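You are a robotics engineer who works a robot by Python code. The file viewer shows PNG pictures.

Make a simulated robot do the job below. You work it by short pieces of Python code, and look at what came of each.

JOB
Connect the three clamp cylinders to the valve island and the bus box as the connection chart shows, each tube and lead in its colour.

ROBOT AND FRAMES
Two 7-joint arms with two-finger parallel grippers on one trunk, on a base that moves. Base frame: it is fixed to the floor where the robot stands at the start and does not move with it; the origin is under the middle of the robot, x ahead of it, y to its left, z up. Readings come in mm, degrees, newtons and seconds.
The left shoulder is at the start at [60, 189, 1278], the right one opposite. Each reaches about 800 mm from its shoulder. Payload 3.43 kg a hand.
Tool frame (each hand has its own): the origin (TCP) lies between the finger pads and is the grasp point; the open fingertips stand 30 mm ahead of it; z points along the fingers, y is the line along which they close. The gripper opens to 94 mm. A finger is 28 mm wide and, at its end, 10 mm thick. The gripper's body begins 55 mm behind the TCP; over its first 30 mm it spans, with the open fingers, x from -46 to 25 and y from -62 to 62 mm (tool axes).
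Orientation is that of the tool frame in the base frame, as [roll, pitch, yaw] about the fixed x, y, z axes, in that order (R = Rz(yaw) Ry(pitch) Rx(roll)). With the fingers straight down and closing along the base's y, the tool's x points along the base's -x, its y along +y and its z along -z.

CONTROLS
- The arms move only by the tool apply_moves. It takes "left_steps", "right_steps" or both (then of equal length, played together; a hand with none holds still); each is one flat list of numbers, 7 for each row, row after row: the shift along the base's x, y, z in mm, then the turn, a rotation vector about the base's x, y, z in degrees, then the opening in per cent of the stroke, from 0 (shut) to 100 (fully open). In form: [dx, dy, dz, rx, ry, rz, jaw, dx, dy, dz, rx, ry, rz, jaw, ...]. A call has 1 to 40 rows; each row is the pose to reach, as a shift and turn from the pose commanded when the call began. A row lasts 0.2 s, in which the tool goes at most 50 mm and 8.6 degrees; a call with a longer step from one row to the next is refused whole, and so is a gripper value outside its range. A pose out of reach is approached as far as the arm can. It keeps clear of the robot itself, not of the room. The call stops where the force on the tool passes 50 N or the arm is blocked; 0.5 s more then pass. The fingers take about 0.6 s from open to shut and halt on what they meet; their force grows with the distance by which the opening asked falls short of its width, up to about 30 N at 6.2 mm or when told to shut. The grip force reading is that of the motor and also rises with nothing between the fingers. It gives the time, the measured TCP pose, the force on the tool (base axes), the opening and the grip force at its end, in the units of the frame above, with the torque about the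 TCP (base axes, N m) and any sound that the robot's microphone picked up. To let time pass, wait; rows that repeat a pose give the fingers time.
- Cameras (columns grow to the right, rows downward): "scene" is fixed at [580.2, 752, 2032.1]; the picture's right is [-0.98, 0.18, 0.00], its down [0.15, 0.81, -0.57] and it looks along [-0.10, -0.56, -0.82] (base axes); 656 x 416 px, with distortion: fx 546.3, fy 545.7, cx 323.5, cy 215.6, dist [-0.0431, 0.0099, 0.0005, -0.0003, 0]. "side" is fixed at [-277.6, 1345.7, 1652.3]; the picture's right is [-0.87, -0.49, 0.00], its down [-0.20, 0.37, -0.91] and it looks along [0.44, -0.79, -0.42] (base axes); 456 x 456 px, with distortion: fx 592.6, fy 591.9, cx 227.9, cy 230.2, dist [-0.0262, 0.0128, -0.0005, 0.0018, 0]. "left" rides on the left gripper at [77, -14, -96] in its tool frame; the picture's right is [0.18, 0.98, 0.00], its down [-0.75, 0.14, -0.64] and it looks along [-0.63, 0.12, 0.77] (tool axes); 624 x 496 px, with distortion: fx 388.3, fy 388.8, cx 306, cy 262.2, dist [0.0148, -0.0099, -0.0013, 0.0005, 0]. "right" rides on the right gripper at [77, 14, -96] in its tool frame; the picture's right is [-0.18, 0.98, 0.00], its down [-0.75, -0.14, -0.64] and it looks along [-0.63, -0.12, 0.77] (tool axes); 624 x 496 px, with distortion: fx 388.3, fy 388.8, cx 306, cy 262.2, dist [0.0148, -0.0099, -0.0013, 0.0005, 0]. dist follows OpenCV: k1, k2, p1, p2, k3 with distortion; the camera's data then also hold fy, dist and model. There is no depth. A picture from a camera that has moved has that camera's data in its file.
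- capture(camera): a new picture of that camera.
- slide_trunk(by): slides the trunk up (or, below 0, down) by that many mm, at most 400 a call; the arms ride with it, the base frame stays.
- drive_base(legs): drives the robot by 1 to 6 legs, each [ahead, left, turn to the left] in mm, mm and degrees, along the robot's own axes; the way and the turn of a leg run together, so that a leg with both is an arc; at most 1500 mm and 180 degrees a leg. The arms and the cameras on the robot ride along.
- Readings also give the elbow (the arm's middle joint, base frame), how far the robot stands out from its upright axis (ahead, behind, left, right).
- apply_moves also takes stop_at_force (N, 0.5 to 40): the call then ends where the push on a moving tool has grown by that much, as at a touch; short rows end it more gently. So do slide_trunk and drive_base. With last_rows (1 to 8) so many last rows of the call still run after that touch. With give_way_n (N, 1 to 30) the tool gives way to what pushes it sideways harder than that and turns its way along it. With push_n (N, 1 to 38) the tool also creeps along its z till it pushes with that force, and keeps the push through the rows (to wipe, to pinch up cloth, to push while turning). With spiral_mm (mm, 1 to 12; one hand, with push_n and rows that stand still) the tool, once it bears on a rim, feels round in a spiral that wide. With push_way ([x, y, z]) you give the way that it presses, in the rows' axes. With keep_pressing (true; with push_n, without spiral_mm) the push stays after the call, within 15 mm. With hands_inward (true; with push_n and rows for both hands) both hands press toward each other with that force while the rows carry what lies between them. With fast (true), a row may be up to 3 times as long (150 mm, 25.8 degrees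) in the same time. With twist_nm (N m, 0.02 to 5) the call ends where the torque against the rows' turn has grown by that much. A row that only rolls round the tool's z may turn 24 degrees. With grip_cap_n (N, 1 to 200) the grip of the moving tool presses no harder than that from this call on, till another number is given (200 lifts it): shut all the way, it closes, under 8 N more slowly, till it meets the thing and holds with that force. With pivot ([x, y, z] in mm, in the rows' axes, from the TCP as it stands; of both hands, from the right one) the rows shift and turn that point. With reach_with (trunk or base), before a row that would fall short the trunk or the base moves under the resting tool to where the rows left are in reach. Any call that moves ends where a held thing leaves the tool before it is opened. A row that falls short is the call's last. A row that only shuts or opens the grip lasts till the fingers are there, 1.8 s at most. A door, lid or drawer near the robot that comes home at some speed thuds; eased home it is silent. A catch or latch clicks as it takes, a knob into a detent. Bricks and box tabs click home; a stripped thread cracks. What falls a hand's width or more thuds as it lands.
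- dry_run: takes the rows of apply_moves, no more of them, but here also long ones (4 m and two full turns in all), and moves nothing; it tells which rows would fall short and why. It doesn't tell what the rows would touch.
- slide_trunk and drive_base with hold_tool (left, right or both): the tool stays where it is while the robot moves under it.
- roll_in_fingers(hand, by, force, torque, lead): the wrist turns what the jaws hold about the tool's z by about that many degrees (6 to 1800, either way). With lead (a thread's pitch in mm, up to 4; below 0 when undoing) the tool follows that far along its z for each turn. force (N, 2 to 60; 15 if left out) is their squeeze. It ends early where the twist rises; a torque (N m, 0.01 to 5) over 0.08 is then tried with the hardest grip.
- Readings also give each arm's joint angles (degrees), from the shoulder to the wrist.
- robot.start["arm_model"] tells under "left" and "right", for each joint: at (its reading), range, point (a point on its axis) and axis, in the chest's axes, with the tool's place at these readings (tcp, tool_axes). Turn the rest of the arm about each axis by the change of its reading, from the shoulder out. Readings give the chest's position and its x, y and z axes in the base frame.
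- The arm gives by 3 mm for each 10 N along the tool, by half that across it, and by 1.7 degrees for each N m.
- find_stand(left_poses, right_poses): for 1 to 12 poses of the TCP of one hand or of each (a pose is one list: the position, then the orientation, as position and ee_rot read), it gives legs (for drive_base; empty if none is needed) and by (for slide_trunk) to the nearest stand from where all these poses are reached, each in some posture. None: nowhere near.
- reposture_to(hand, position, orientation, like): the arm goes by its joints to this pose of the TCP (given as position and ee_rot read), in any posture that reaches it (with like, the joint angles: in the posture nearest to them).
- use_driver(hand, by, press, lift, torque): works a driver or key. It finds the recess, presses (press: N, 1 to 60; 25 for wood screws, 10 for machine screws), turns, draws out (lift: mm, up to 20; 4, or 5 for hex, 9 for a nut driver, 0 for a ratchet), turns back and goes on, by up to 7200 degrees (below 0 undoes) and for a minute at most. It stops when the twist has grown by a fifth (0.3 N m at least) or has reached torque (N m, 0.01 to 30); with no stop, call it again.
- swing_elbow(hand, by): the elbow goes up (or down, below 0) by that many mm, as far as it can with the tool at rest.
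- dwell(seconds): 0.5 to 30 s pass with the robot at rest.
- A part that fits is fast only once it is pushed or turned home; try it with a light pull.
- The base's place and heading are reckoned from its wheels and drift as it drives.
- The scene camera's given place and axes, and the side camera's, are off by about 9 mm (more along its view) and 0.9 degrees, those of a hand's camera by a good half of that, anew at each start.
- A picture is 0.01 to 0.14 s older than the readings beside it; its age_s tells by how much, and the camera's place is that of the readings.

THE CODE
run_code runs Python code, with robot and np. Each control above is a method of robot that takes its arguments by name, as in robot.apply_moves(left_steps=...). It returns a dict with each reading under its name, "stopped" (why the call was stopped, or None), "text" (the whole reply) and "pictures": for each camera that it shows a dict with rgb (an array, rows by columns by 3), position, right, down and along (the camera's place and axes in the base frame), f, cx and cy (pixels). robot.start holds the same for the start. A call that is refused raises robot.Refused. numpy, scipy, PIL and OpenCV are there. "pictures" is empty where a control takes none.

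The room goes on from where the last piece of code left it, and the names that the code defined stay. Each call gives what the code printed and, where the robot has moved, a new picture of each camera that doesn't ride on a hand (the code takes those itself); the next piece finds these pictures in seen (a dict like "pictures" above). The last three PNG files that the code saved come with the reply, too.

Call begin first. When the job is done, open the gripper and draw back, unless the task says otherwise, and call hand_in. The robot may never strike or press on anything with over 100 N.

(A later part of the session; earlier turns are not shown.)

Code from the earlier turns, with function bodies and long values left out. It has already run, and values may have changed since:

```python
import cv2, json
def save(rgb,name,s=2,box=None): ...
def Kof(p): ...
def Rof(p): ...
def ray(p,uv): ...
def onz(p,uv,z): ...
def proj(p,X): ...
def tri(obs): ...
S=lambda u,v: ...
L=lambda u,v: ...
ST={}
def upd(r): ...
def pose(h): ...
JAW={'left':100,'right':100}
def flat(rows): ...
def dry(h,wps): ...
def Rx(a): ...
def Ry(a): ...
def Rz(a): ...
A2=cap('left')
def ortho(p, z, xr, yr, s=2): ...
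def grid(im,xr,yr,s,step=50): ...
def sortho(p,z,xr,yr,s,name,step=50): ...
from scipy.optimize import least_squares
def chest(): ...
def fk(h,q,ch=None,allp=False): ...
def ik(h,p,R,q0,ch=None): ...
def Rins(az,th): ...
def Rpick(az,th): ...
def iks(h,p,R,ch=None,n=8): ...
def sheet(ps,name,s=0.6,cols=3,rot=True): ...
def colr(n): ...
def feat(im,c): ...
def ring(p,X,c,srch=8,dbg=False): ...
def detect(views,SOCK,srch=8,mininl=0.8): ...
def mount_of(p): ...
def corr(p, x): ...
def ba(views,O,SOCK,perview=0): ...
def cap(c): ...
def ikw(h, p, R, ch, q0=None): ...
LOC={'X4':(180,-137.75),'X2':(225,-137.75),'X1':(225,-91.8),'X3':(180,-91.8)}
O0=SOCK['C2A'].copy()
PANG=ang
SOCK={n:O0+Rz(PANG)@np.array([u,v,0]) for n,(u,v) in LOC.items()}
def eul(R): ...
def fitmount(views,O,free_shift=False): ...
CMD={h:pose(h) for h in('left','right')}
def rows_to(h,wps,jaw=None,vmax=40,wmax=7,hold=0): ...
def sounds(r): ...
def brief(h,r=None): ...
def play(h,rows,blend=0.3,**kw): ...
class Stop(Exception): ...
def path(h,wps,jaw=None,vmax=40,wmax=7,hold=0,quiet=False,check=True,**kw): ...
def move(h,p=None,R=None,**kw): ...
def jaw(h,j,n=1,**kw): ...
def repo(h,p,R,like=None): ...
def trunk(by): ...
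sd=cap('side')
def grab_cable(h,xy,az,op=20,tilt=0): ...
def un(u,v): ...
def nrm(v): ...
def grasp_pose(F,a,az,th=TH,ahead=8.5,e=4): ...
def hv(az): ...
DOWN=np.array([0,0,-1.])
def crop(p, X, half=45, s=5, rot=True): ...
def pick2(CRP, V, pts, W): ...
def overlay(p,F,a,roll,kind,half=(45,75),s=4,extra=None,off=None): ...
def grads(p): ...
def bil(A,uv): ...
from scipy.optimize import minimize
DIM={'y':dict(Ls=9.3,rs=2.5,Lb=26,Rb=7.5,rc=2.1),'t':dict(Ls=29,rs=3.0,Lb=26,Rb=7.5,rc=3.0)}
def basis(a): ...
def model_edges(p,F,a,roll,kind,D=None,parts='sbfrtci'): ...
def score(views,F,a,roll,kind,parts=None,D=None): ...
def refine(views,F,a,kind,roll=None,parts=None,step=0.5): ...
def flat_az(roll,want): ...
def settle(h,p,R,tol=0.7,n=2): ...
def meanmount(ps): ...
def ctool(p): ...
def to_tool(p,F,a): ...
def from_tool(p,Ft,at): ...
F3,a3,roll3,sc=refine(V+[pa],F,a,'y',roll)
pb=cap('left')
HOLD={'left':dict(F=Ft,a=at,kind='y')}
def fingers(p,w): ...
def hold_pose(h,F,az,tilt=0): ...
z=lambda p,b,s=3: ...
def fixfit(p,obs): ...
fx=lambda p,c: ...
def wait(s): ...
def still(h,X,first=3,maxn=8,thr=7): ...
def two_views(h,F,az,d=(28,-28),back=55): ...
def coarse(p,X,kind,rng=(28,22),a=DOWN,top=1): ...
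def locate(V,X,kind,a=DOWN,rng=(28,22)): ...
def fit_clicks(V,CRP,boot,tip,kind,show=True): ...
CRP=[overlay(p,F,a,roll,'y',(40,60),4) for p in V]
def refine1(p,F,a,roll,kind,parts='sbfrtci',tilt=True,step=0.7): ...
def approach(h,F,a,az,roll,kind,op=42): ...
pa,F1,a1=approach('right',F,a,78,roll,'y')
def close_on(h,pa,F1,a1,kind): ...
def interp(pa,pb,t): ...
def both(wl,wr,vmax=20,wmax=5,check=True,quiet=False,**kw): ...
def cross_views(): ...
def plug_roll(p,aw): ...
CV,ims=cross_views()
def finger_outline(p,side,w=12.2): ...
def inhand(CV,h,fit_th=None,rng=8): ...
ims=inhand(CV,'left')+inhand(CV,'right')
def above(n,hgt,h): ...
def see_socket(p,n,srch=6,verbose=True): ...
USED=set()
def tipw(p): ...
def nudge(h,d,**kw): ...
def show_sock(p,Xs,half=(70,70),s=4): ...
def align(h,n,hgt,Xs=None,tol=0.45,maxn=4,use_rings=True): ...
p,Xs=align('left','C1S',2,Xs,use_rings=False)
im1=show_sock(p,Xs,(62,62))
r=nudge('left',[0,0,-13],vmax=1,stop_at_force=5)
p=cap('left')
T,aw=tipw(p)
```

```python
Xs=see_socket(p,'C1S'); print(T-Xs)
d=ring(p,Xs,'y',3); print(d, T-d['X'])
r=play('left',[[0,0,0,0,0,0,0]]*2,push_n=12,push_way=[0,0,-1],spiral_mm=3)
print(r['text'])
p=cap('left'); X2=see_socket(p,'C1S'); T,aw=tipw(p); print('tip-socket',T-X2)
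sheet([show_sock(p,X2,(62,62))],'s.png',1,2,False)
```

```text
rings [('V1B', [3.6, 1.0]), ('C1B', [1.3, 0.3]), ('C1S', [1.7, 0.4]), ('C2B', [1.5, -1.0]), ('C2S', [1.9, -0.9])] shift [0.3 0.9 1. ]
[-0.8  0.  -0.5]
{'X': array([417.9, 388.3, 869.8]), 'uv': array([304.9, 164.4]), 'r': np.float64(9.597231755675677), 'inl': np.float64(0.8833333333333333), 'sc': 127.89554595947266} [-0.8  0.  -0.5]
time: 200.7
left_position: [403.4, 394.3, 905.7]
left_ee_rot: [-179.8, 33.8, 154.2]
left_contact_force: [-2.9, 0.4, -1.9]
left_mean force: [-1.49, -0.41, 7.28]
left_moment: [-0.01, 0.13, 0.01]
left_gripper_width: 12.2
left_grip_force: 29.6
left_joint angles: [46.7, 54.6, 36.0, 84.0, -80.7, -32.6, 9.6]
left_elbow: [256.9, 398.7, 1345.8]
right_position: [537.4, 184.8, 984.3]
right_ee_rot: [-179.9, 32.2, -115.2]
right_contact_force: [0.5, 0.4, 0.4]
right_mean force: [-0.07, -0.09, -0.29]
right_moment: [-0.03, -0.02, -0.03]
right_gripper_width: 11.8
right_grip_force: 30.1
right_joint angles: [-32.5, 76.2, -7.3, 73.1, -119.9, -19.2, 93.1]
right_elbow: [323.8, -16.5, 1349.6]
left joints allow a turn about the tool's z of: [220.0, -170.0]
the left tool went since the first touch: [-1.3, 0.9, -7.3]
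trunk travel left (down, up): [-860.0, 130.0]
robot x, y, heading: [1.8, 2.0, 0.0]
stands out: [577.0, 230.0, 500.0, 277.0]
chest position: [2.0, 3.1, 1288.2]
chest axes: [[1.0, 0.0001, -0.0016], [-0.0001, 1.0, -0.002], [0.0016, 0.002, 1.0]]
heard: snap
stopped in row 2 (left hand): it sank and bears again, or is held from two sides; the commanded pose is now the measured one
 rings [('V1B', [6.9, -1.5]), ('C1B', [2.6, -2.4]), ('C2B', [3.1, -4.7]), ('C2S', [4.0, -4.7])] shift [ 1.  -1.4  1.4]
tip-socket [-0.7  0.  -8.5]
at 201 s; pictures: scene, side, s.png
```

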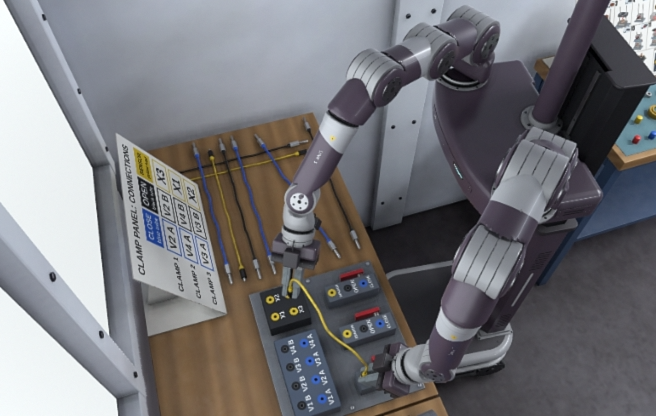

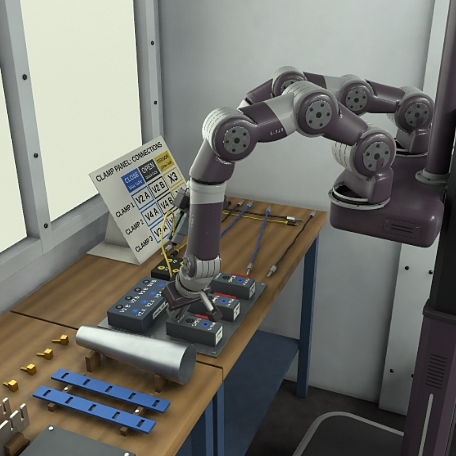

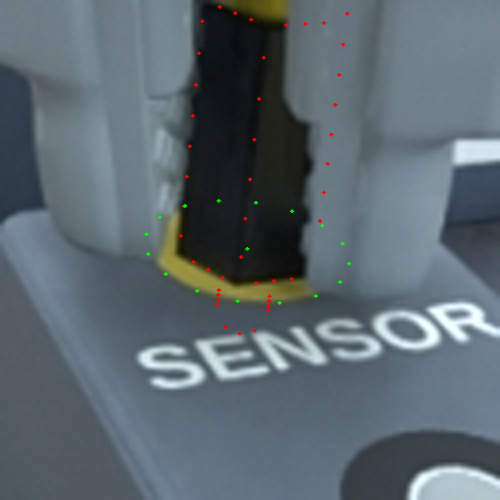

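```python
def force(h,s=0.6):
    r=upd(robot.dwell(seconds=s)); return np.array(r.get(h+'_mean force',r[h+'_contact_force']))
z0=pose('left')[0][2]
r=nudge('left',[0,0,-5],vmax=1,stop_at_force=12); brief('left',r); print(force('left'))
r=nudge('left',[0,0,5],vmax=0.7,stop_at_force=5); brief('left',r); print(force('left'))
print(r['stopped'])
p=cap('left')
sheet([show_sock(p,X2,(62,62))],'s.png',1,2,False)
```

```text
left p [403.3 394.3 905.7] rot [-179.9   33.9  154.2] F [-2.5  0.7 -0.8] w 12.2 g 30.0 q [ 47  55  36  84 -81 -33  10] STOP stopped in row 5 (left hand): the force on the tool changed by as much as was asked; the commanded pose now lies on the row's line, as far along as th []
[-2.4 -0.1  0.3]
left p [403.4 394.3 905.7] rot [-179.9   33.9  154.2] F [-4.   0.2  0. ] w 12.2 g 29.9 q [ 47  55  36  84 -80 -33   9] STOP stopped in row 5 (left hand): the force on the tool changed by as much as was asked; the commanded pose now lies on the row's line, as far along as th []
[-2.7 -0.1  0.2]
stopped in row 5 (left hand): the force on the tool changed by as much as was asked; the commanded pose now lies on the row's line, as far along as the tool got
at 205 s; pictures: scene, side, s.png
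```

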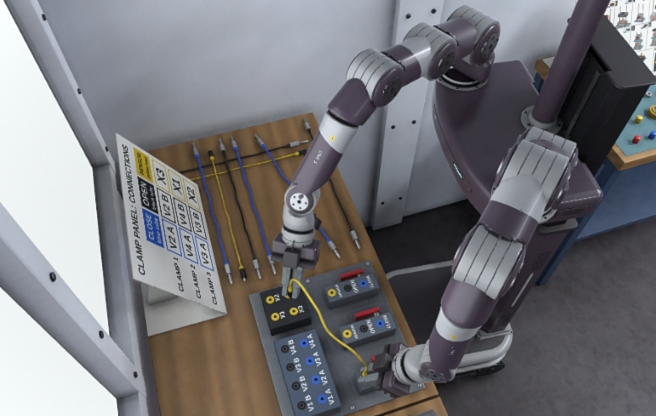

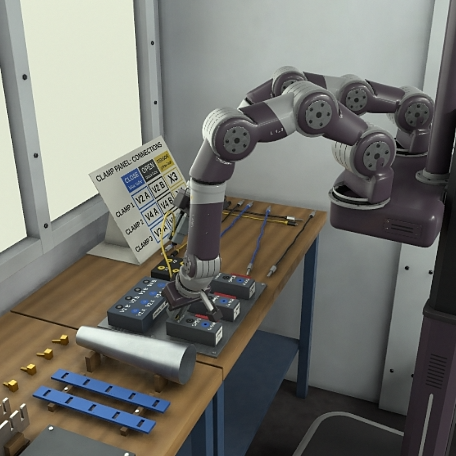

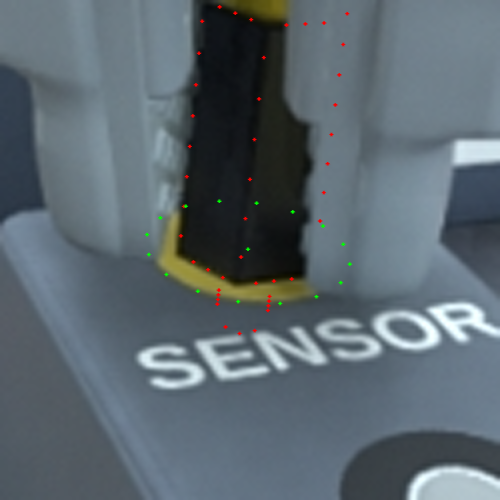

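```python
def release(h,op=26,back=45,up=25):
    jaw(h,op); p,R=CMD[h]; hb=-nrm(np.r_[R[:2,2],0])
    move(h,p+hb*12+[0,0,8],vmax=5,stop_at_force=6,quiet=True)
    move(h,p+hb*back+[0,0,up],vmax=10,stop_at_force=6)
    return cap(h)
pl=release('left'); USED.add('C1S'); del HOLD['left']
move('right',*hold_pose('right',above('X3',14,'right'),65),vmax=10,hold=1)
def align(h,n,hgt,tol=0.45,maxn=4):
    for k in range(maxn):
        p=cap(h); Xs=see_socket(p,n,verbose=(k==0))
        if Xs is None: raise Stop('socket not seen')
        T,aw=tipw(p); d=Xs+[0,0,hgt]-T; print(' off',-d,end='')
        if np.linalg.norm(d[:2])<tol and abs(d[2])<1.5 or k==maxn-1: break
        nudge(h,d*(1 if k==0 else 0.9),vmax=5)
    print(); return p,Xs
p,Xs=align('right','X3',8)
p,Xs=align('right','X3',3)
sheet([pl['rgb'][::-1,::-1],show_sock(p,Xs,(62,62))],'s.png',1,2,False)
```

```text
left p [403.2 394.9 905.4] rot [-179.9   33.8  154.2] F [ 0.6  0.5 -0.4] w 25.1 g 0.0 q [ 47  55  36  84 -81 -33  10]  []
left p [363.2 413.9 932.3] rot [-179.8   33.8  154.3] F [-0.2  1.1 -0.2] w 25.1 g 0.0 q [ 54  49  36  90 -86 -33   8]  []
right p [536.6 184.4 927.1] rot [-180.    32.3 -115. ] F [-0.4  0.8  0. ] w 11.8 g 30.5 q [ -32   85   -6   65 -115  -18   88]  []
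 rings [('X4', [-1.5, 1.7]), ('X2', [-1.6, 1.5]), ('X1', [-1.3, 1.6]), ('X3', [-1.4, 1.7]), ('V3A', [-0.8, 2.1]), ('V4A', [-1.1, 1.8])] shift [-1.4  1.7 -0. ]
 off [ 1.4 -0.9  5.3] off [-0.3  0.3  0.5]
 rings [('X4', [0.2, 1.1]), ('X2', [0.4, 1.0]), ('X1', [0.6, 1.3]), ('X3', [0.3, 1.4]), ('V3A', [0.7, 2.2]), ('V4A', [0.6, 1.9])] shift [-0.   0.8  0.4]
 off [-0.3  0.3  5.5] off [1.1 0.1 0.7] off [-1.3 -0.1  0. ] off [-0.3  0.2 -0.3]
at 213 s; pictures: scene, side, s.png
```

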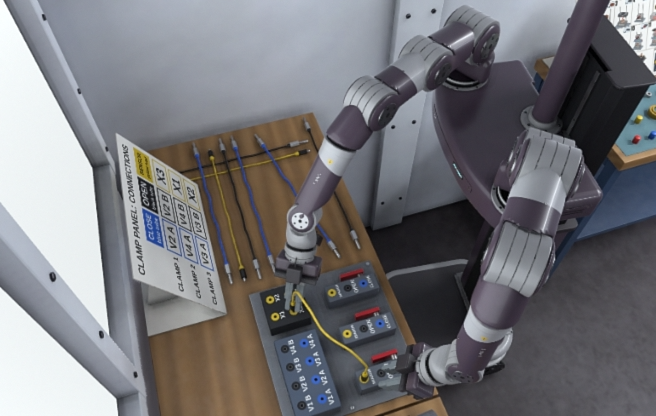

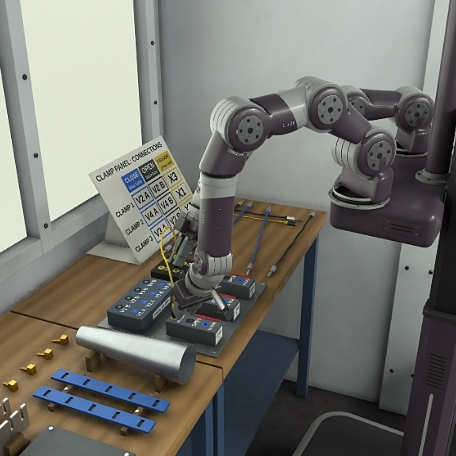

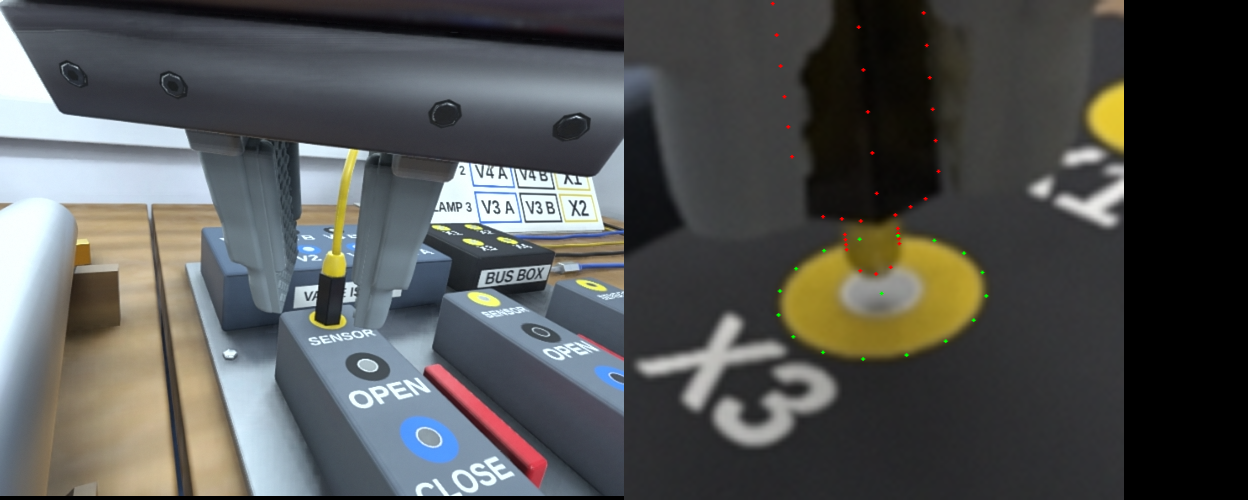

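```python
def push_in(h,n,force_n=12,sp=3):
    r=play(h,[[0,0,0,0,0,0,0]]*2,push_n=force_n,push_way=[0,0,-1],spiral_mm=sp); brief(h,r)
    print([l for l in r['text'].split('\n') if 'since' in l or 'mean' in l and h in l])
    p=cap(h); Xs=see_socket(p,n,verbose=False); Xs=SOCK[n] if Xs is None else Xs; T,aw=tipw(p); print('tip-socket',T-Xs)
    return r,p,Xs
def pulltest(h,n=5):
    z0=pose(h)[0][2]; r=nudge(h,[0,0,5],vmax=0.7,stop_at_force=n); dz=pose(h)[0][2]-z0
    ok=bool(r['stopped']) and dz<2; print('pull test',ok,round(dz,1),sounds(r)); return ok
r,p,Xs=push_in('right','X3')
im=show_sock(p,Xs,(62,62))
if any('snap' in s for s in sounds(r)) and pulltest('right'):
    pl=release('right'); USED.add('X3'); del HOLD['right']
    sheet([im,pl['rgb'][::-1,::-1]],'s.png',1,2,False)
else: sheet([im],'s.png',1,2,False)
```

```text
right p [536.3 187.4 907.8] rot [-179.2   32.1 -114.8] F [ 0.1 -2.4 -1.6] w 11.8 g 29.5 q [ -33   88   -6   62 -114  -17   88] STOP stopped in row 2 (right hand): it sank and bears again, or is held from two sides; the commanded pose is now the measured one []
['right_mean force: [-0.31, -2.14, 7.25]', 'the right tool went since the first touch: [-0.4, 0.5, -4.4]']
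tip-socket [ 0.1  0.2 -6.9]
at 219 s; pictures: scene, side, s.png
```

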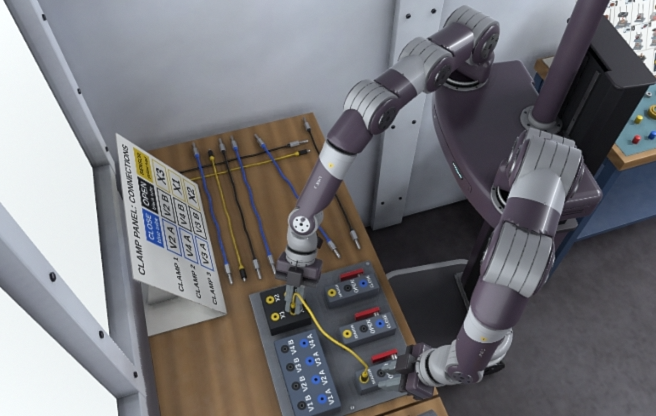

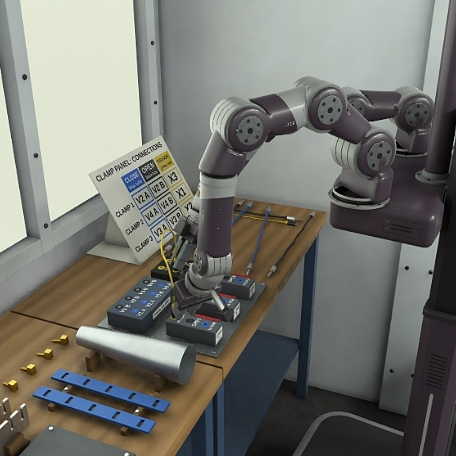

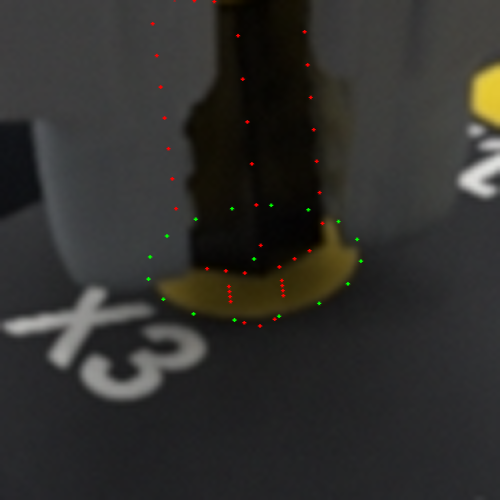

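```python
r=nudge('right',[0,0,-9],vmax=1,stop_at_force=20); brief('right',r)
p=cap('right'); Xs=see_socket(p,'X3',verbose=False); T,aw=tipw(p); print('tip-socket',T-Xs)
im=show_sock(p,Xs,(62,62))
sheet([im],'s.png',1,2,False)
```

```text
right p [534.5 185.3 905.2] rot [-179.1   32.5 -114.9] F [-2.8 -5.2 13.4] w 11.8 g 30.2 q [ -33   89   -6   61 -114  -18   87]  ['heard: snap']
tip-socket [ 0.   0.2 -8.9]
at 221 s; pictures: scene, side, s.png
```

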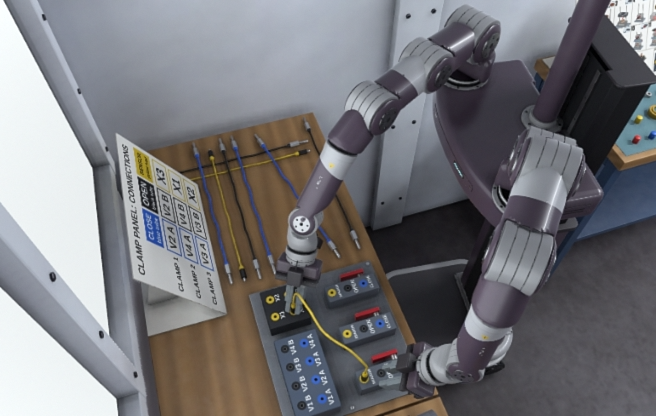

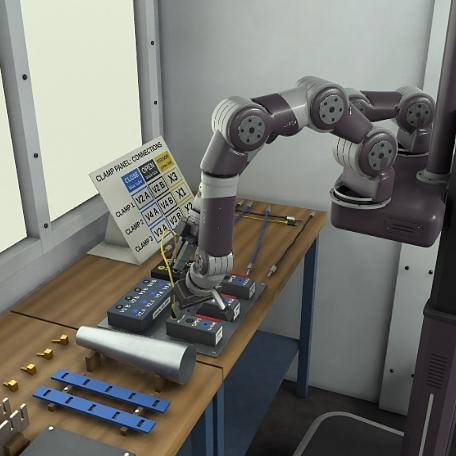

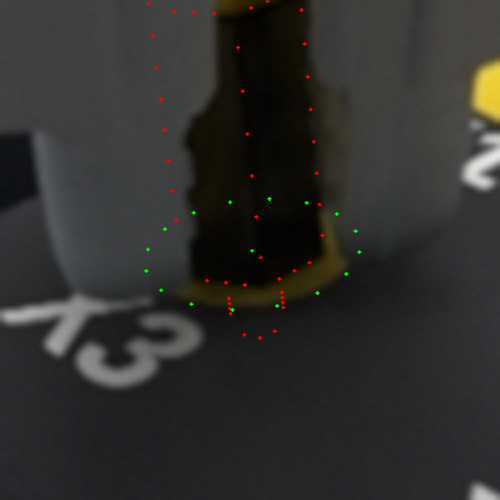

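```python
def unload(h):
    for k in range(3):
        Fv=force(h,0.5)
        if np.linalg.norm(Fv)<2.2: break
        z=pose(h)[1][:,2]; fa=z*(Fv@z); nudge(h,(fa*0.3+(Fv-fa)*0.17),vmax=2)
    print('unloaded',Fv); CMD[h]=pose(h)
unload('right')
if pulltest('right'):
    pl=release('right'); USED.add('X3'); del HOLD['right']
    move('right',CMD['right'][0]+[-30,-90,70],jaw=100)
    move('left',CMD['left'][0]+[-20,20,120],jaw=100)
    sheet([cap('left'),cap('right')],'s.png',1,2)
```

```text
unloaded [0.5 3.  1.6]
pull test True 0.1 []
right p [534.4 187.  904.9] rot [-179.2   32.3 -114.8] F [-0.3 -0.7  0.2] w 24.7 g 0.1 q [ -33   88   -5   62 -112  -17   85]  []
right p [513.5 144.8 931. ] rot [-179.1   32.3 -114.7] F [ 0.   0.2 -0.3] w 24.7 g 0.1 q [-30  71   9  73 -86 -17  56]  []
right p [482.1  55.1 999. ] rot [-179.    32.5 -115. ] F [-0.1  0.2  0.4] w 94.0 g 0.1 q [-21  47  24  90 -75 -22  35]  []
left p [ 343.4  432.3 1051.5] rot [-179.7   33.7  154.5] F [-0.1 -0.7  0.1] w 94.0 g 0.0 q [  58   33   25  107 -106  -35   26]  []
at 232 s; pictures: scene, side, s.png
```

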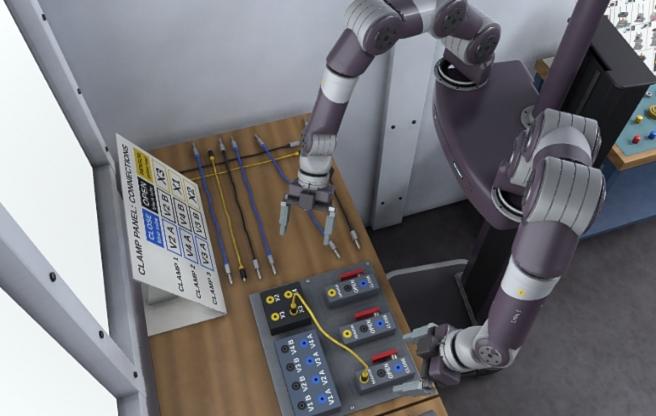

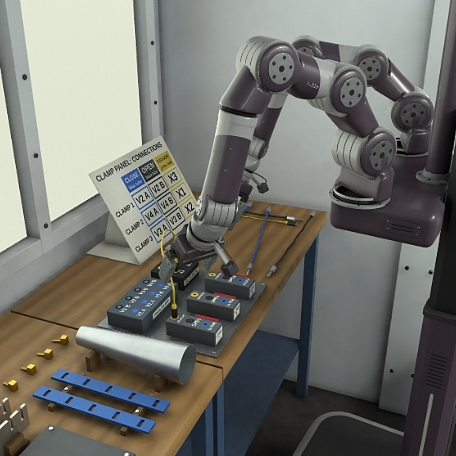

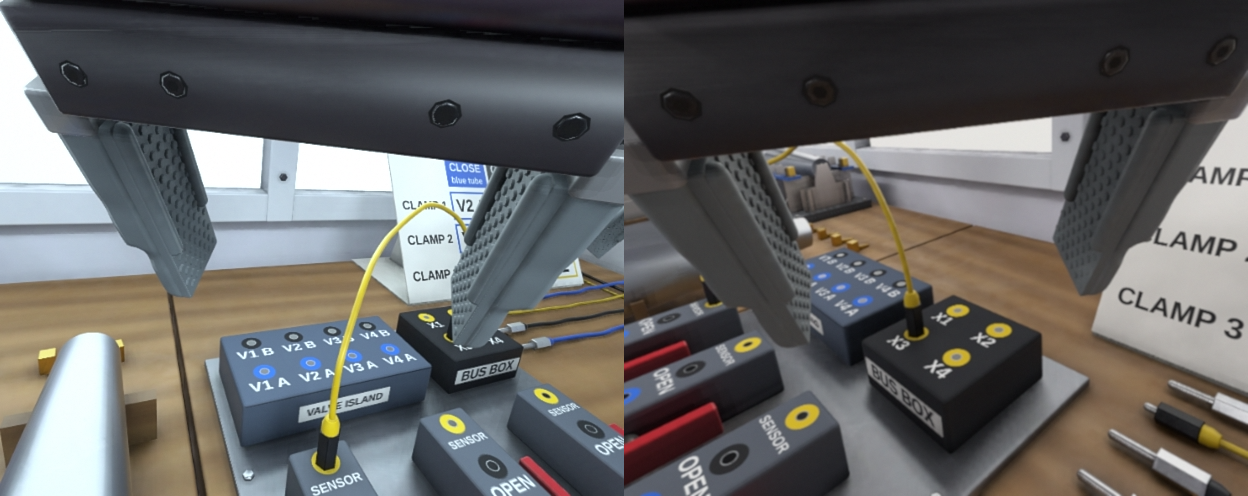

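```python
move('right',[420,-100,1080],Rins(20,10))
repo('right',[300,-200,1060],Rins(0,-12),[0,20,20,110,0,35,0])
pa=cap('right')
move('right',[290,-300,1060],Rins(0,-12))
pb=cap('right')
g=lambda p:(255*(p['rgb'][::-1,::-1]/255.)**0.6).astype(np.uint8)
sheet([g(pa),g(pb)],'s.png',1,2,False)
sd=cap('side'); sc=cap('scene')
sheet([(255*(z(sd,(150,290,456,456),2.2)/255.)**0.6).astype(np.uint8),(255*(z(sc,(350,230,560,400),2.2)/255.)**0.6).astype(np.uint8)],'s2.png',1,2,False)
```

```text
Traceback (most recent call last):
  File "code44", line 2, in <module>
    move('right',[420,-100,1080],Rins(20,10))
    ~~~~^^^^^^^^^^^^^^^^^^^^^^^^^^^^^^^^^^^^^
  File "code16", line 51, in move
    def move(h,p=None,R=None,**kw): return path(h,[(p,R)],**kw)
                                           ~~~~^^^^^^^^^^^^^^^^
  File "code16", line 45, in path
    if 'short' in t: raise Stop('dry: '+t[:420])
                     ^^^^^^^^^^^^^^^^^^^^^^^^^^^
Stop: dry: right hand would fall short: row 8 (row 8: joint 5 at its end (1 is at the shoulder); short by 7.0 mm and 2.0 degrees; another posture of the arm reaches the last pose; with reach_with the robot looks for a place from which the rows are in reach)
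at 232 s; pictures: scene, side
```

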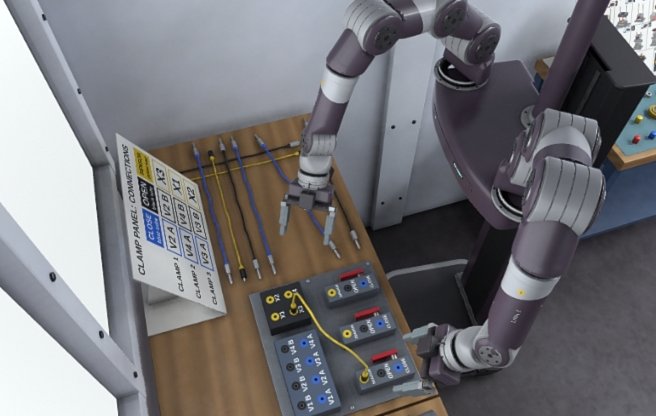

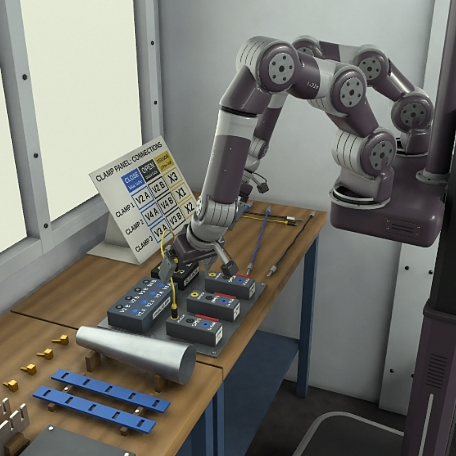

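```python
move('right',[450,-120,1060])
repo('right',[300,-200,1060],Rins(0,-12),[0,20,20,110,0,35,0])
pa=cap('right')
move('right',[290,-300,1060],Rins(0,-12))
pb=cap('right')
g=lambda p:(255*(p['rgb'][::-1,::-1]/255.)**0.6).astype(np.uint8)
sheet([g(pa),g(pb)],'s.png',1,2,False)
sd=cap('side'); sc=cap('scene')
sheet([(255*(z(sd,(150,290,456,456),2.2)/255.)**0.6).astype(np.uint8),(255*(z(sc,(350,230,560,400),2.2)/255.)**0.6).astype(np.uint8)],'s2.png',1,2,False)
```

```text
right p [ 450.8 -118.3 1057.4] rot [-179.1   32.4 -114.8] F [-0.2 -0.5 -0.6] w 94.0 g 0.1 q [  5  32  23 109 -94 -30  28]  []
right p [ 300.  -200.5 1059.4] rot [-179.7  -11.8 -179.9] F [1.  0.7 0.2] w 94.0 g 0.1 q [  2  20  27 122  -2  23  -1]  []
right p [ 291.6 -300.3 1059. ] rot [-179.8  -11.9 -179.9] F [ 0.2 -0.4  0.9] w 94.0 g 0.0 q [ 22  22  26 119 -11  24 -12]  []
at 237 s; pictures: scene, side, s.png, s2.png
```

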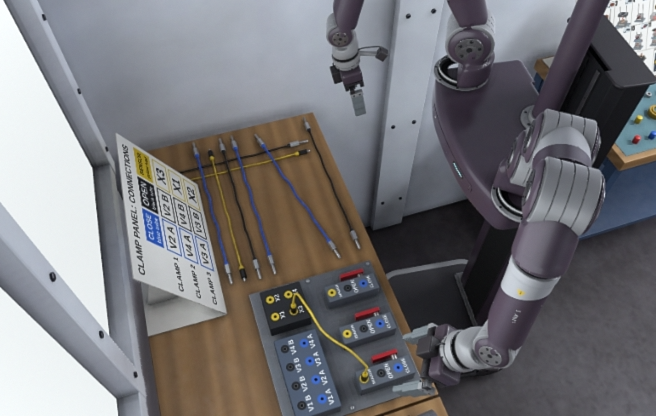

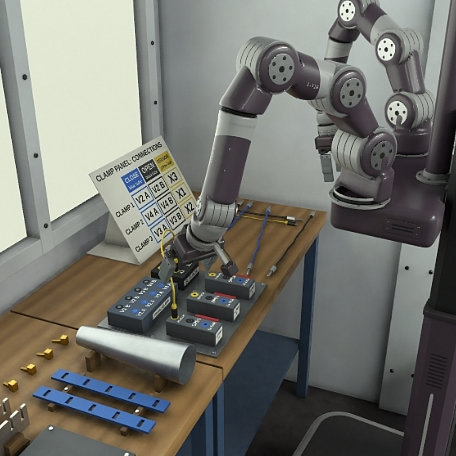

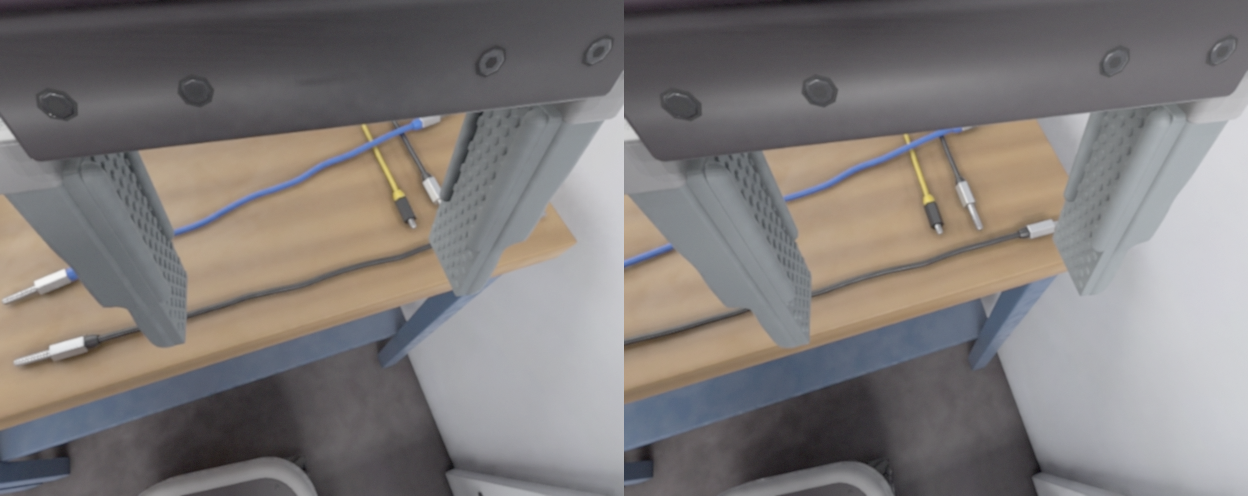

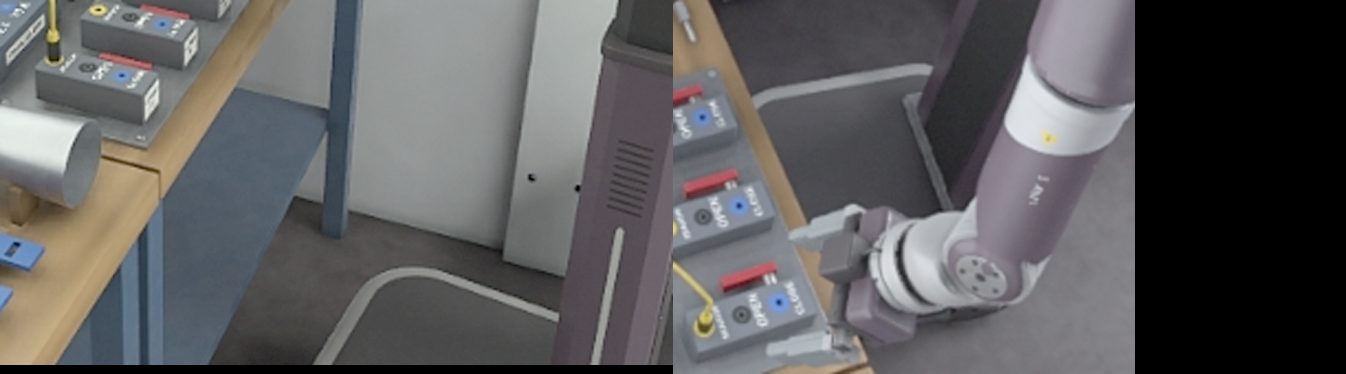

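```python
sdc=fx(sd,'side'); scc=fx(sc,'scene')
print('base corner',tri([(pa,un(295,462)),(sdc,(150+395/2.2,290+272/2.2))]))
for zz in(150,200,250): print(zz,onz(pa,un(230,462),zz),onz(pb,un(200,464),zz))
print('shelf corner',tri([(pa,un(393,338)),(sdc,(150+328/2.2,290+128/2.2))]))
print('leg foot',onz(pa,un(385,366),0),'left leg foot',onz(pa,un(68,470),0))
print('pipe near top',tri([(sdc,(193,345)),(A2,L(1200,146))]))
print('wall',onz(pa,un(415,375),0),'pillar',onz(pa,un(447,468),0),onz(pa,un(449,490),0))
```

```text
base corner (array([ 205. , -171.1,  222.1]), [8.1, 8.1])
150 [237.3 -25.4 150. ] [233.7 -62.  150. ]
200 [237.7 -33.2 200. ] [233.8 -73.1 200. ]
250 [238.1 -41.  250. ] [234.  -84.1 250. ]
shelf corner (array([ 420.5, -434. ,  247.4]), [2.7, 2.7])
leg foot [ 391.2 -457.4    0. ] left leg foot [294.5 393.8   0. ]
pipe near top (array([293.3, 488.4, 893.9]), [7.8, 7.8])
wall [ 352.2 -536.1    0. ] pillar [ 119.1 -549.2    0. ] [  73.1 -538.     0. ]
at 237 s; pictures: none, as the robot has not moved
```

```python
def drive(legs):
    r=upd(robot.drive_base(legs=[[float(x) for x in l] for l in legs]))
    for h in CMD: CMD[h]=pose(h)
    print('base',ST['robot x, y, heading'],r['stopped'],sounds(r)); return r
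def drive_to(x,y,hd):
    x0,y0,h0=ST['robot x, y, heading']
    if abs(hd-h0)>0.5: drive([[0,0,hd-h0]]); x0,y0,h0=ST['robot x, y, heading']
    d=Rz(-h0)@np.array([x-x0,y-y0,0]); return drive([[d[0],d[1],0]])
def relocate(ps,srch=10):
    global SOCK,PANG,O0
    O=detect(ps,{k:X for k,X in SOCK.items() if k not in USED},srch,0.8)
    if len(O)<3: print('few rings',len(O)); return
    def mk(x): return {n:O0+[x[0],x[1],0]+Rz(PANG+x[2])@np.array([u,v,0]) for n,(u,v) in LOC.items()}
    def f(x):
        Sx=mk(x); return np.r_[np.concatenate([(Sx[n]-d['X'])[:2] for v,n,d in O]),x[2]*1.0]
    s=least_squares(f,np.zeros(3),loss='soft_l1'); SOCK=mk(s.x); O0=O0+[s.x[0],s.x[1],0]; PANG+=s.x[2]
    print('panel shift',s.x,'rings',len(O),'rms',np.sqrt(np.mean(s.fun**2)).round(2))
move('left',[330,430,1120])
move('right',[330,-220,1080],Rins(0,0))
drive_to(80,5,7)
move('right',[470,40,1040],Rins(40,0))
pa=cap('right'); relocate([pa,cap('left')])
move('right',[590,-170,1000],Rins(7,0))
pa=cap('right')
sortho(pa,823,(520,800),(-460,100),2,'o.png')
```

```text
left p [ 329.3  427.  1119.8] rot [-179.8   33.7  154.5] F [-0.5  0.3  0.4] w 94.0 g 0.2 q [  60   24   18  116 -117  -38   38]  []
right p [ 330.3 -219.5 1078.6] rot [179.9  -0.3 179.9] F [-0.8  1.   0.1] w 94.0 g 0.1 q [  7  14  27 124   1  15  -7]  []
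base [2.9, 3.1, 6.9] None []
base [81.9, 7.4, 7.0] None []
right p [ 469.    40.4 1043.8] rot [ 180.     0.1 -139.9] F [ 0.1 -0.3  0.4] w 94.0 g 0.0 q [-28  33  23 101   0  24  -5]  []
panel shift [ 0.3 -0.4 -0. ] rings 12 rms 0.52
right p [ 587.4 -170.5 1001.5] rot [ 179.9    0.  -173.3] F [-0.6  0.2 -0.1] w 94.0 g 0.0 q [ 6 45 20 87  0 27 -6]  []
at 247 s; pictures: scene, side, o.png
```

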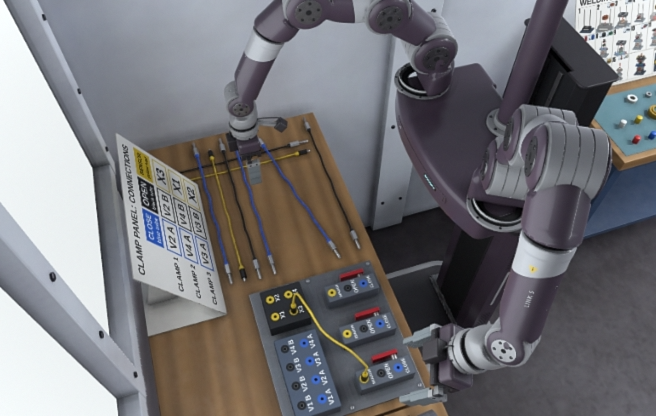

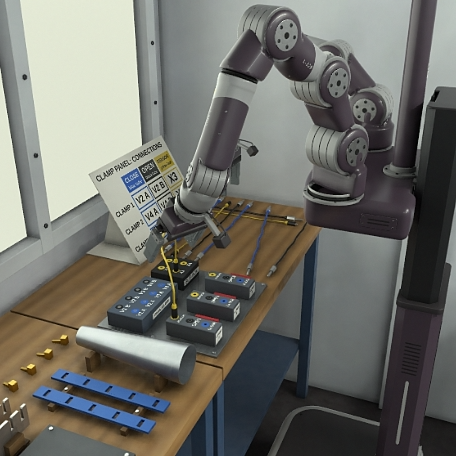

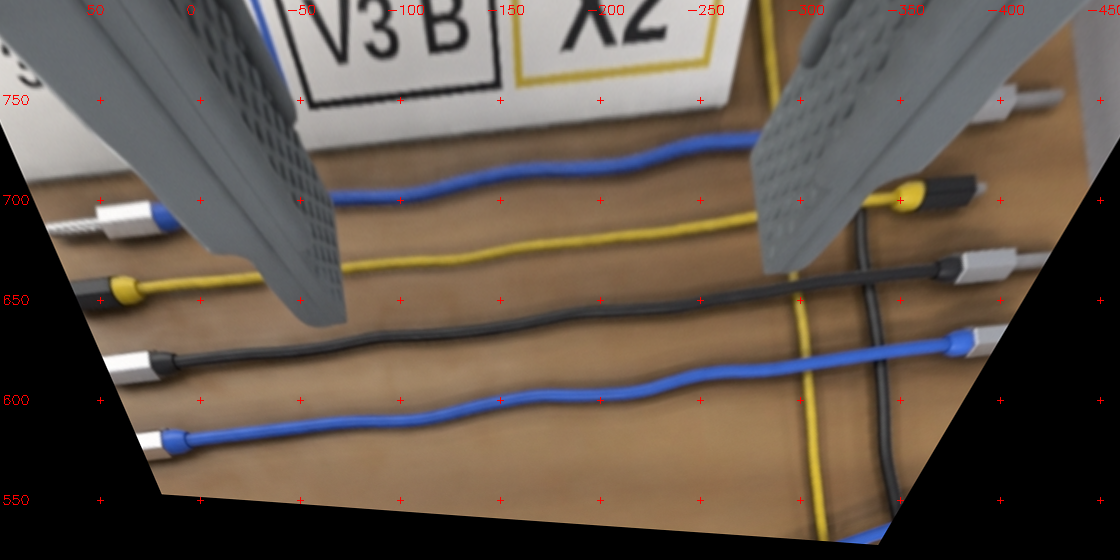

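```python
pa,pb=grab_cable('right',[677.5,-157],97)
move('right',pose('right')[0]+[0,0,40],vmax=10)
pc=cap('right')
sheet([pa,pb,pc],'s.png',0.6,3)
def hang():
    p=CMD['right'][0]
    if ST['right_gripper_width']<2: raise Stop('nothing held')
    move('right',[p[0]-20,p[1],1060],vmax=12,quiet=True)
    move('right',[530,-190,1160],Rins(97,0),vmax=12,wmax=4,hold=3)
hang()
```

```text
right p [ 678.2 -157.1  850.3] rot [180.   0. -83.] F [ 0.6 -0.7 -0.1] w 18.2 g 0.1 q [  5  89   7  43   0  41 -95] STOP stopped in row 9 (right hand): the force on the tool changed by as much as was asked; the commanded pose now lies on the row's line, as far along as t []
right p [ 676.  -156.7  849.8] rot [180.   -0.1 -83. ] F [-0.2 -0.7 -0.5] w 3.3 g 30.3 q [  5  89   7  44   0  41 -95]  []
right p [ 673.4 -156.6  888.7] rot [179.9  -0.1 -83. ] F [-0.1  0.8  0.1] w 3.3 g 30.3 q [  4  79  10  51   0  39 -95]  []
right p [ 530.  -190.4 1159.8] rot [179.9  -0.1 -83. ] F [0.  0.5 0.5] w 3.3 g 30.1 q [  9  17  19 104   0  41 -99]  []
at 264 s; pictures: scene, side, s.png
```

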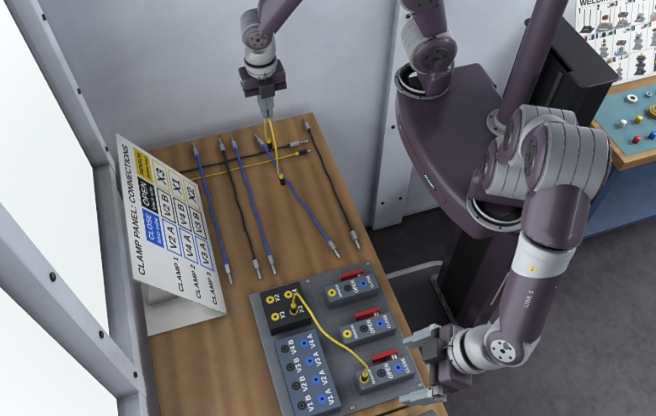

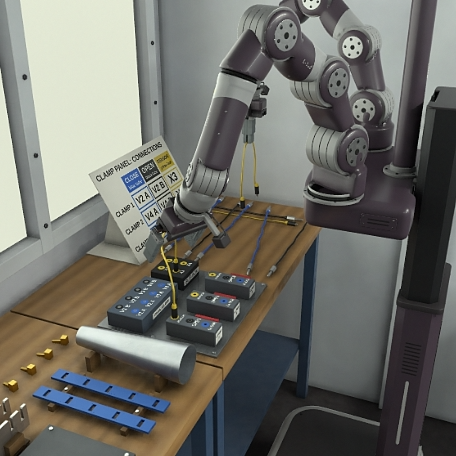

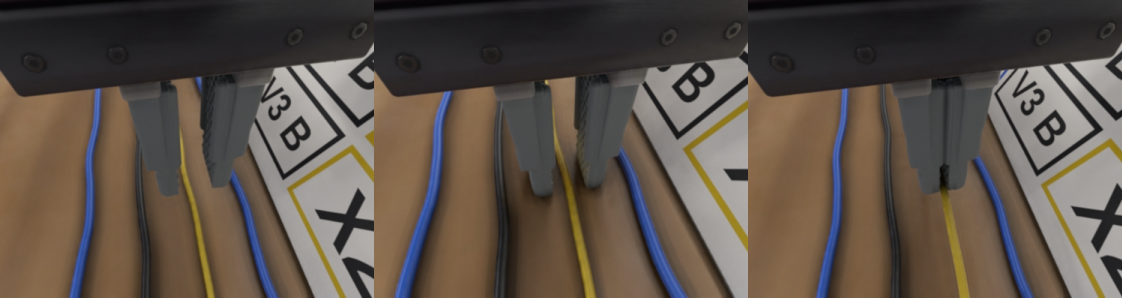

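```python
def scoremap(p,X,kind,col,a=DOWN,R=(95,75),tilts=(-12,-6,0,6,12),scales=(0.88,1,1.13)):
    gx,gy=grads(p); pad=400
    GX=cv2.copyMakeBorder(gx,pad,pad,pad,pad,cv2.BORDER_CONSTANT);GY=cv2.copyMakeBorder(gy,pad,pad,pad,pad,cv2.BORDER_CONSTANT)
    im=cv2.GaussianBlur(np.asarray(p['rgb']).astype(np.float32),(0,0),1); lum=im.mean(2)+15
    cm={'y':np.clip(feat(im,'y')/lum-0.55,0,.35)/.35*np.clip((im[...,1]/(im[...,0]+1)-0.74)/0.08,0,1),'b':np.clip(feat(im,'b')/lum-0.3,0,.4)/.4,'k':np.clip((105-lum)/30,0,1)}[col]
    CM=cv2.copyMakeBorder(cm,pad,pad,pad,pad,cv2.BORDER_CONSTANT)
    o=np.array(p['position']); w=nrm(X-o); n=nrm(np.cross(a,w)); H_,W_=2*R[1]+1,2*R[0]+1; out=[];meta=[]
    for sc in scales:
      for tl in tilts:
        a2=nrm(a+n*np.tan(np.radians(tl))); X2=o+(X-o)*sc
        P_,N_,G=model_edges(p,X2,a2,np.degrees(np.arctan2(w[1],w[0]))+15,kind,None,'sbfrtc')
        uv=proj(p,P_); nn=proj(p,P_+N_*0.5)-uv; nn/=np.linalg.norm(nn,axis=1,keepdims=True)
        acc=np.zeros((H_,W_),np.float32); sl=lambda u,v:np.s_[v+pad-R[1]:v+pad-R[1]+H_,u+pad-R[0]:u+pad-R[0]+W_]
        for (u,v),m in zip(np.round(uv).astype(int),nn):
            g=np.linalg.norm(GX[sl(u,v)]*m[0]+GY[sl(u,v)]*m[1],axis=2); acc+=g/(g+0.6)
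        acc/=len(uv)
        inn=[X2-a2*s_+n*t for s_,t in((30,-3),(30,3),(33,0),(30,0),(41,0),(46,0))]; outp=[X2-a2*s_+n*t for s_,t in((42,-7),(42,7))]
        if not(col=='k'): outp+=[X2-a2*20,X2-a2*14]
        ca=np.mean([CM[sl(u,v)] for u,v in np.round(proj(p,inn)).astype(int)],0)-np.mean([CM[sl(u,v)] for u,v in np.round(proj(p,outp)).astype(int)],0)
        out.append(acc+0.35*ca); meta.append((sc,a2,X2))
    out=np.array(out); return out.max(0),out.argmax(0),meta,proj(p,X)[0]-np.array(R)
def locate(V,X,kind,col,a=DOWN,rng=(40,40,35)):
    ms=[scoremap(p,X,kind,col,a) for p in V]
    G_=np.stack(np.meshgrid(*[np.arange(-r,r+.1,1.0) for r in rng],indexing='ij'),-1).reshape(-1,3)+X
    tot=0;idx=[]
    for p,(m,am,meta,o) in zip(V,ms):
        md=cv2.dilate(m,np.ones((3,3),np.uint8)); q=np.round(proj(p,G_)-o).astype(int); ok=(q[:,0]>=0)&(q[:,1]>=0)&(q[:,0]<m.shape[1])&(q[:,1]<m.shape[0])
        q[~ok]=0; tot=tot+(md[q[:,1],q[:,0]]*.7+m[q[:,1],q[:,0]]*.3)*ok; idx.append(q)
    i=tot.argmax(); F0=G_[i]; ns=[]
    for p,(m,am,meta,o),q in zip(V,ms,idx):
        a2=meta[am[q[i,1],q[i,0]]][1]; ns.append(np.cross(a2,F0-p['position']))
    a0=nrm(np.cross(*ns)); a0*=np.sign(a0@a)
    F,a1,roll,sc=refine(V,F0,a0,kind)
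    print('coarse',round(float(tot[i]/2),2),F0,'F',F,'a',a1*100,'roll',round(roll,1),'score',round(sc,2))
    return F,a1,roll
def show_fit(V,F,a,roll,kind,s=3):
    global CRP
    CRP=[overlay(p,F,a,roll,kind,(50,70) if kind=='y' else (50,85),s) for p in V]; return [c[0] for c in CRP]
def left_to_station(X):
    p,R=grasp_pose(X,DOWN,-50); p=p-hv(-50)*55
    move('left',[CMD['left'][0][0],CMD['left'][0][1],1140],jaw=100,quiet=True)
    path('left',[([p[0],60,1140],R),([p[0],p[1]+30,1080],R)],vmax=30)
X=np.array([519,-122,941.])
left_to_station(X)
V=two_views('left',X,-77,d=(26,-26))
F,a,roll=locate(V,X,'y','y')
sheet(show_fit(V,F,a,roll,'y'),'s.png',1,2,False)
```

```text
left p [ 473.7  -40.4 1082.2] rot [179.9  31.9 130.2] F [ 0.   0.  -0.1] w 94.0 g 0.0 q [-35  17  40 103 -50 -15  30]  []
still after 7 28.6; still after 5 5.3; coarse 0.78 [ 522. -129.  937.] F [ 521.4 -128.1  937.7] a [ -3.8   4.6 -99.8] roll 19.4 score 0.65
at 315 s; pictures: scene, side, s.png
```

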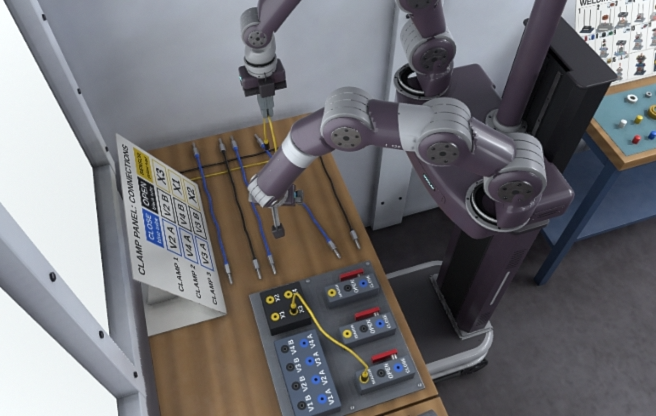

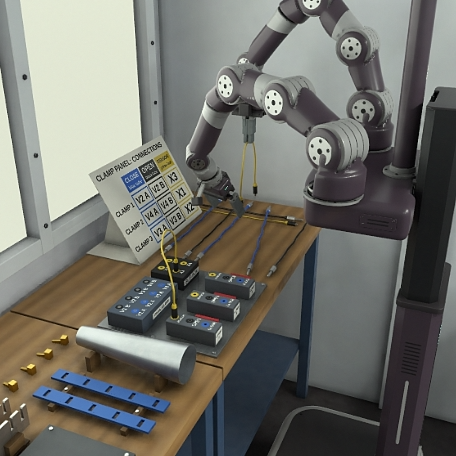

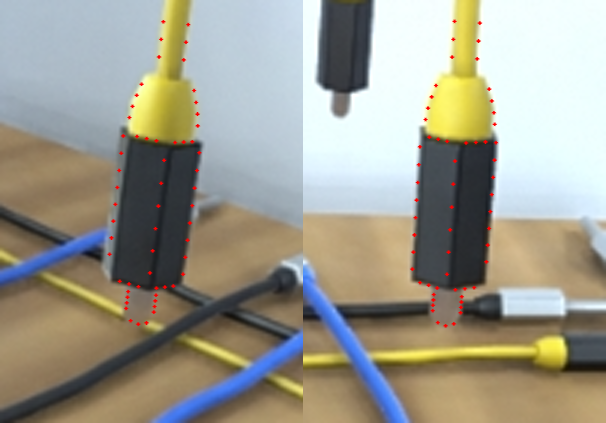

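```python
def best_roll(V,F,a,kind):
    u,v=basis(a); D=DIM[kind]; sc=[]
    for rl in range(0,60,2):
        t=0
        for p in V:
            c=np.array(p['position'])-F; w=nrm(c-a*(c@a)); n=np.cross(a,w); an=np.radians(rl+60*np.arange(6)); vs=np.outer(np.cos(an),u)+np.outer(np.sin(an),v)
            gx,gy=grads(p)
            for k in range(6):
                if vs[k]@w>0.6:
                    P_=np.array([F+vs[k]*D['Rb']*.98+a*s_ for s_ in np.linspace(-23,-3,10)]); uv=proj(p,P_); nn=proj(p,P_+n*.5)-uv; nn/=np.linalg.norm(nn,axis=1,keepdims=True)
                    g=np.linalg.norm((bil(gx,uv)*nn[:,:1]+bil(gy,uv)*nn[:,1:]).mean(0)); t+=g/(g+1)*(vs[k]@w)**2
        sc.append(t)
    return 2*int(np.argmax(sc))
roll=best_roll(V,F,a,'y'); print('roll',roll)
az=flat_az(roll,-80); print(az)
pa,F1,a1=approach('left',F,a,az,roll,'y')
im0=overlay(pa,F1,a1,roll,'y',(60,70),3,fingers(pa,40))[0]
def ok_grasp(pa,F1,a1):
    Ft,at=to_tool(pa,F1,a1); cl=(Ft-[14,0,30])@at
    if not(1.5<cl<6 and abs(Ft[1])<3): raise Stop('grasp off')
ok_grasp(pa,F1,a1)
close_on('left',pa,F1,a1,'y')
def hand_over():
    if not 11<ST['left_gripper_width']<14.5: raise Stop('width')
    path('left',[hold_pose('left',[520,-75,1020],-75,8),hold_pose('left',[515,-50,1150],-65,13)],vmax=12,wmax=4,hold=1)
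    jaw('right',40)
    move('right',[520,-300,1160],vmax=25,quiet=True)
    trunk(1345-ST['chest position'][2])
    repo('right',[490,-270,1020],Rins(55,32),[10,35,20,100,-90,-35,30])
    pl,Rl=pose('left'); Fl=pl+Rl@HOLD['left']['F']; hd=nrm(np.r_[Rl[:2,2],0]); print('left plug',Fl)
    return Fl,hd
Fl,hd=hand_over()
X=Fl+hd*71+[0,0,-293]; print(X)
V=two_views('right',X,70,d=(-24,24))
F,a,roll=locate(V,X,'y','y'); roll=best_roll(V,F,a,'y'); print(roll)
sheet([im0]+show_fit(V,F,a,roll,'y'),'s.png',1,3,False)
```

```text
roll 22
-98
left p [ 524.1 -117.8  974. ] rot [-177.1   29.9   83.3] F [ 0.2  0.8 -0.8] w 39.3 g 0.0 q [ -33   65   10   74 -126  -37   64]  
still after 1 5.3; in tool [ 8.8 -0.1 36.9] [53.2  0.1 84.7] score 0.68 clear 3.1
left p [ 525.3 -116.9  975.1] rot [-177.1   29.8   83.3] F [ 0.1  0.2 -0.4] w 12.2 g 30.0 q [ -33   64    9   74 -127  -37   64]  []
left p [ 513.1  -45.8 1189.8] rot [179.7  19.1 114.9] F [-0.1 -0.2 -0.2] w 12.2 g 30.1 q [ -33   30   -1  104 -158  -33  124]  []
right p [ 528.7 -191.5 1159.9] rot [179.9   0.5 -83. ] F [ 0.4 -0.9 -0.3] w 37.2 g 0.0 q [   9   18   16  106    1   41 -100]  []
chest [80.8, 0.6, 1346.2] None
right p [ 490.3 -270.2 1020.5] rot [-180.    32.1 -124.9] F [-0.6 -0.3 -0.5] w 37.2 g 0.1 q [ 41  52  17 111 -89 -32   0]  []
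left plug [ 514.9  -49.7 1211.4]
[ 545.9 -113.6  918.4]
still after 7 98.5; still after 1 3.4; coarse 0.86 [ 533.9 -113.6  920.4] F [ 533.9 -112.9  919.9] a [  -2.6    0.8 -100. ] roll 48.4 score 0.6
50
at 375 s; pictures: scene, side, s.png
```

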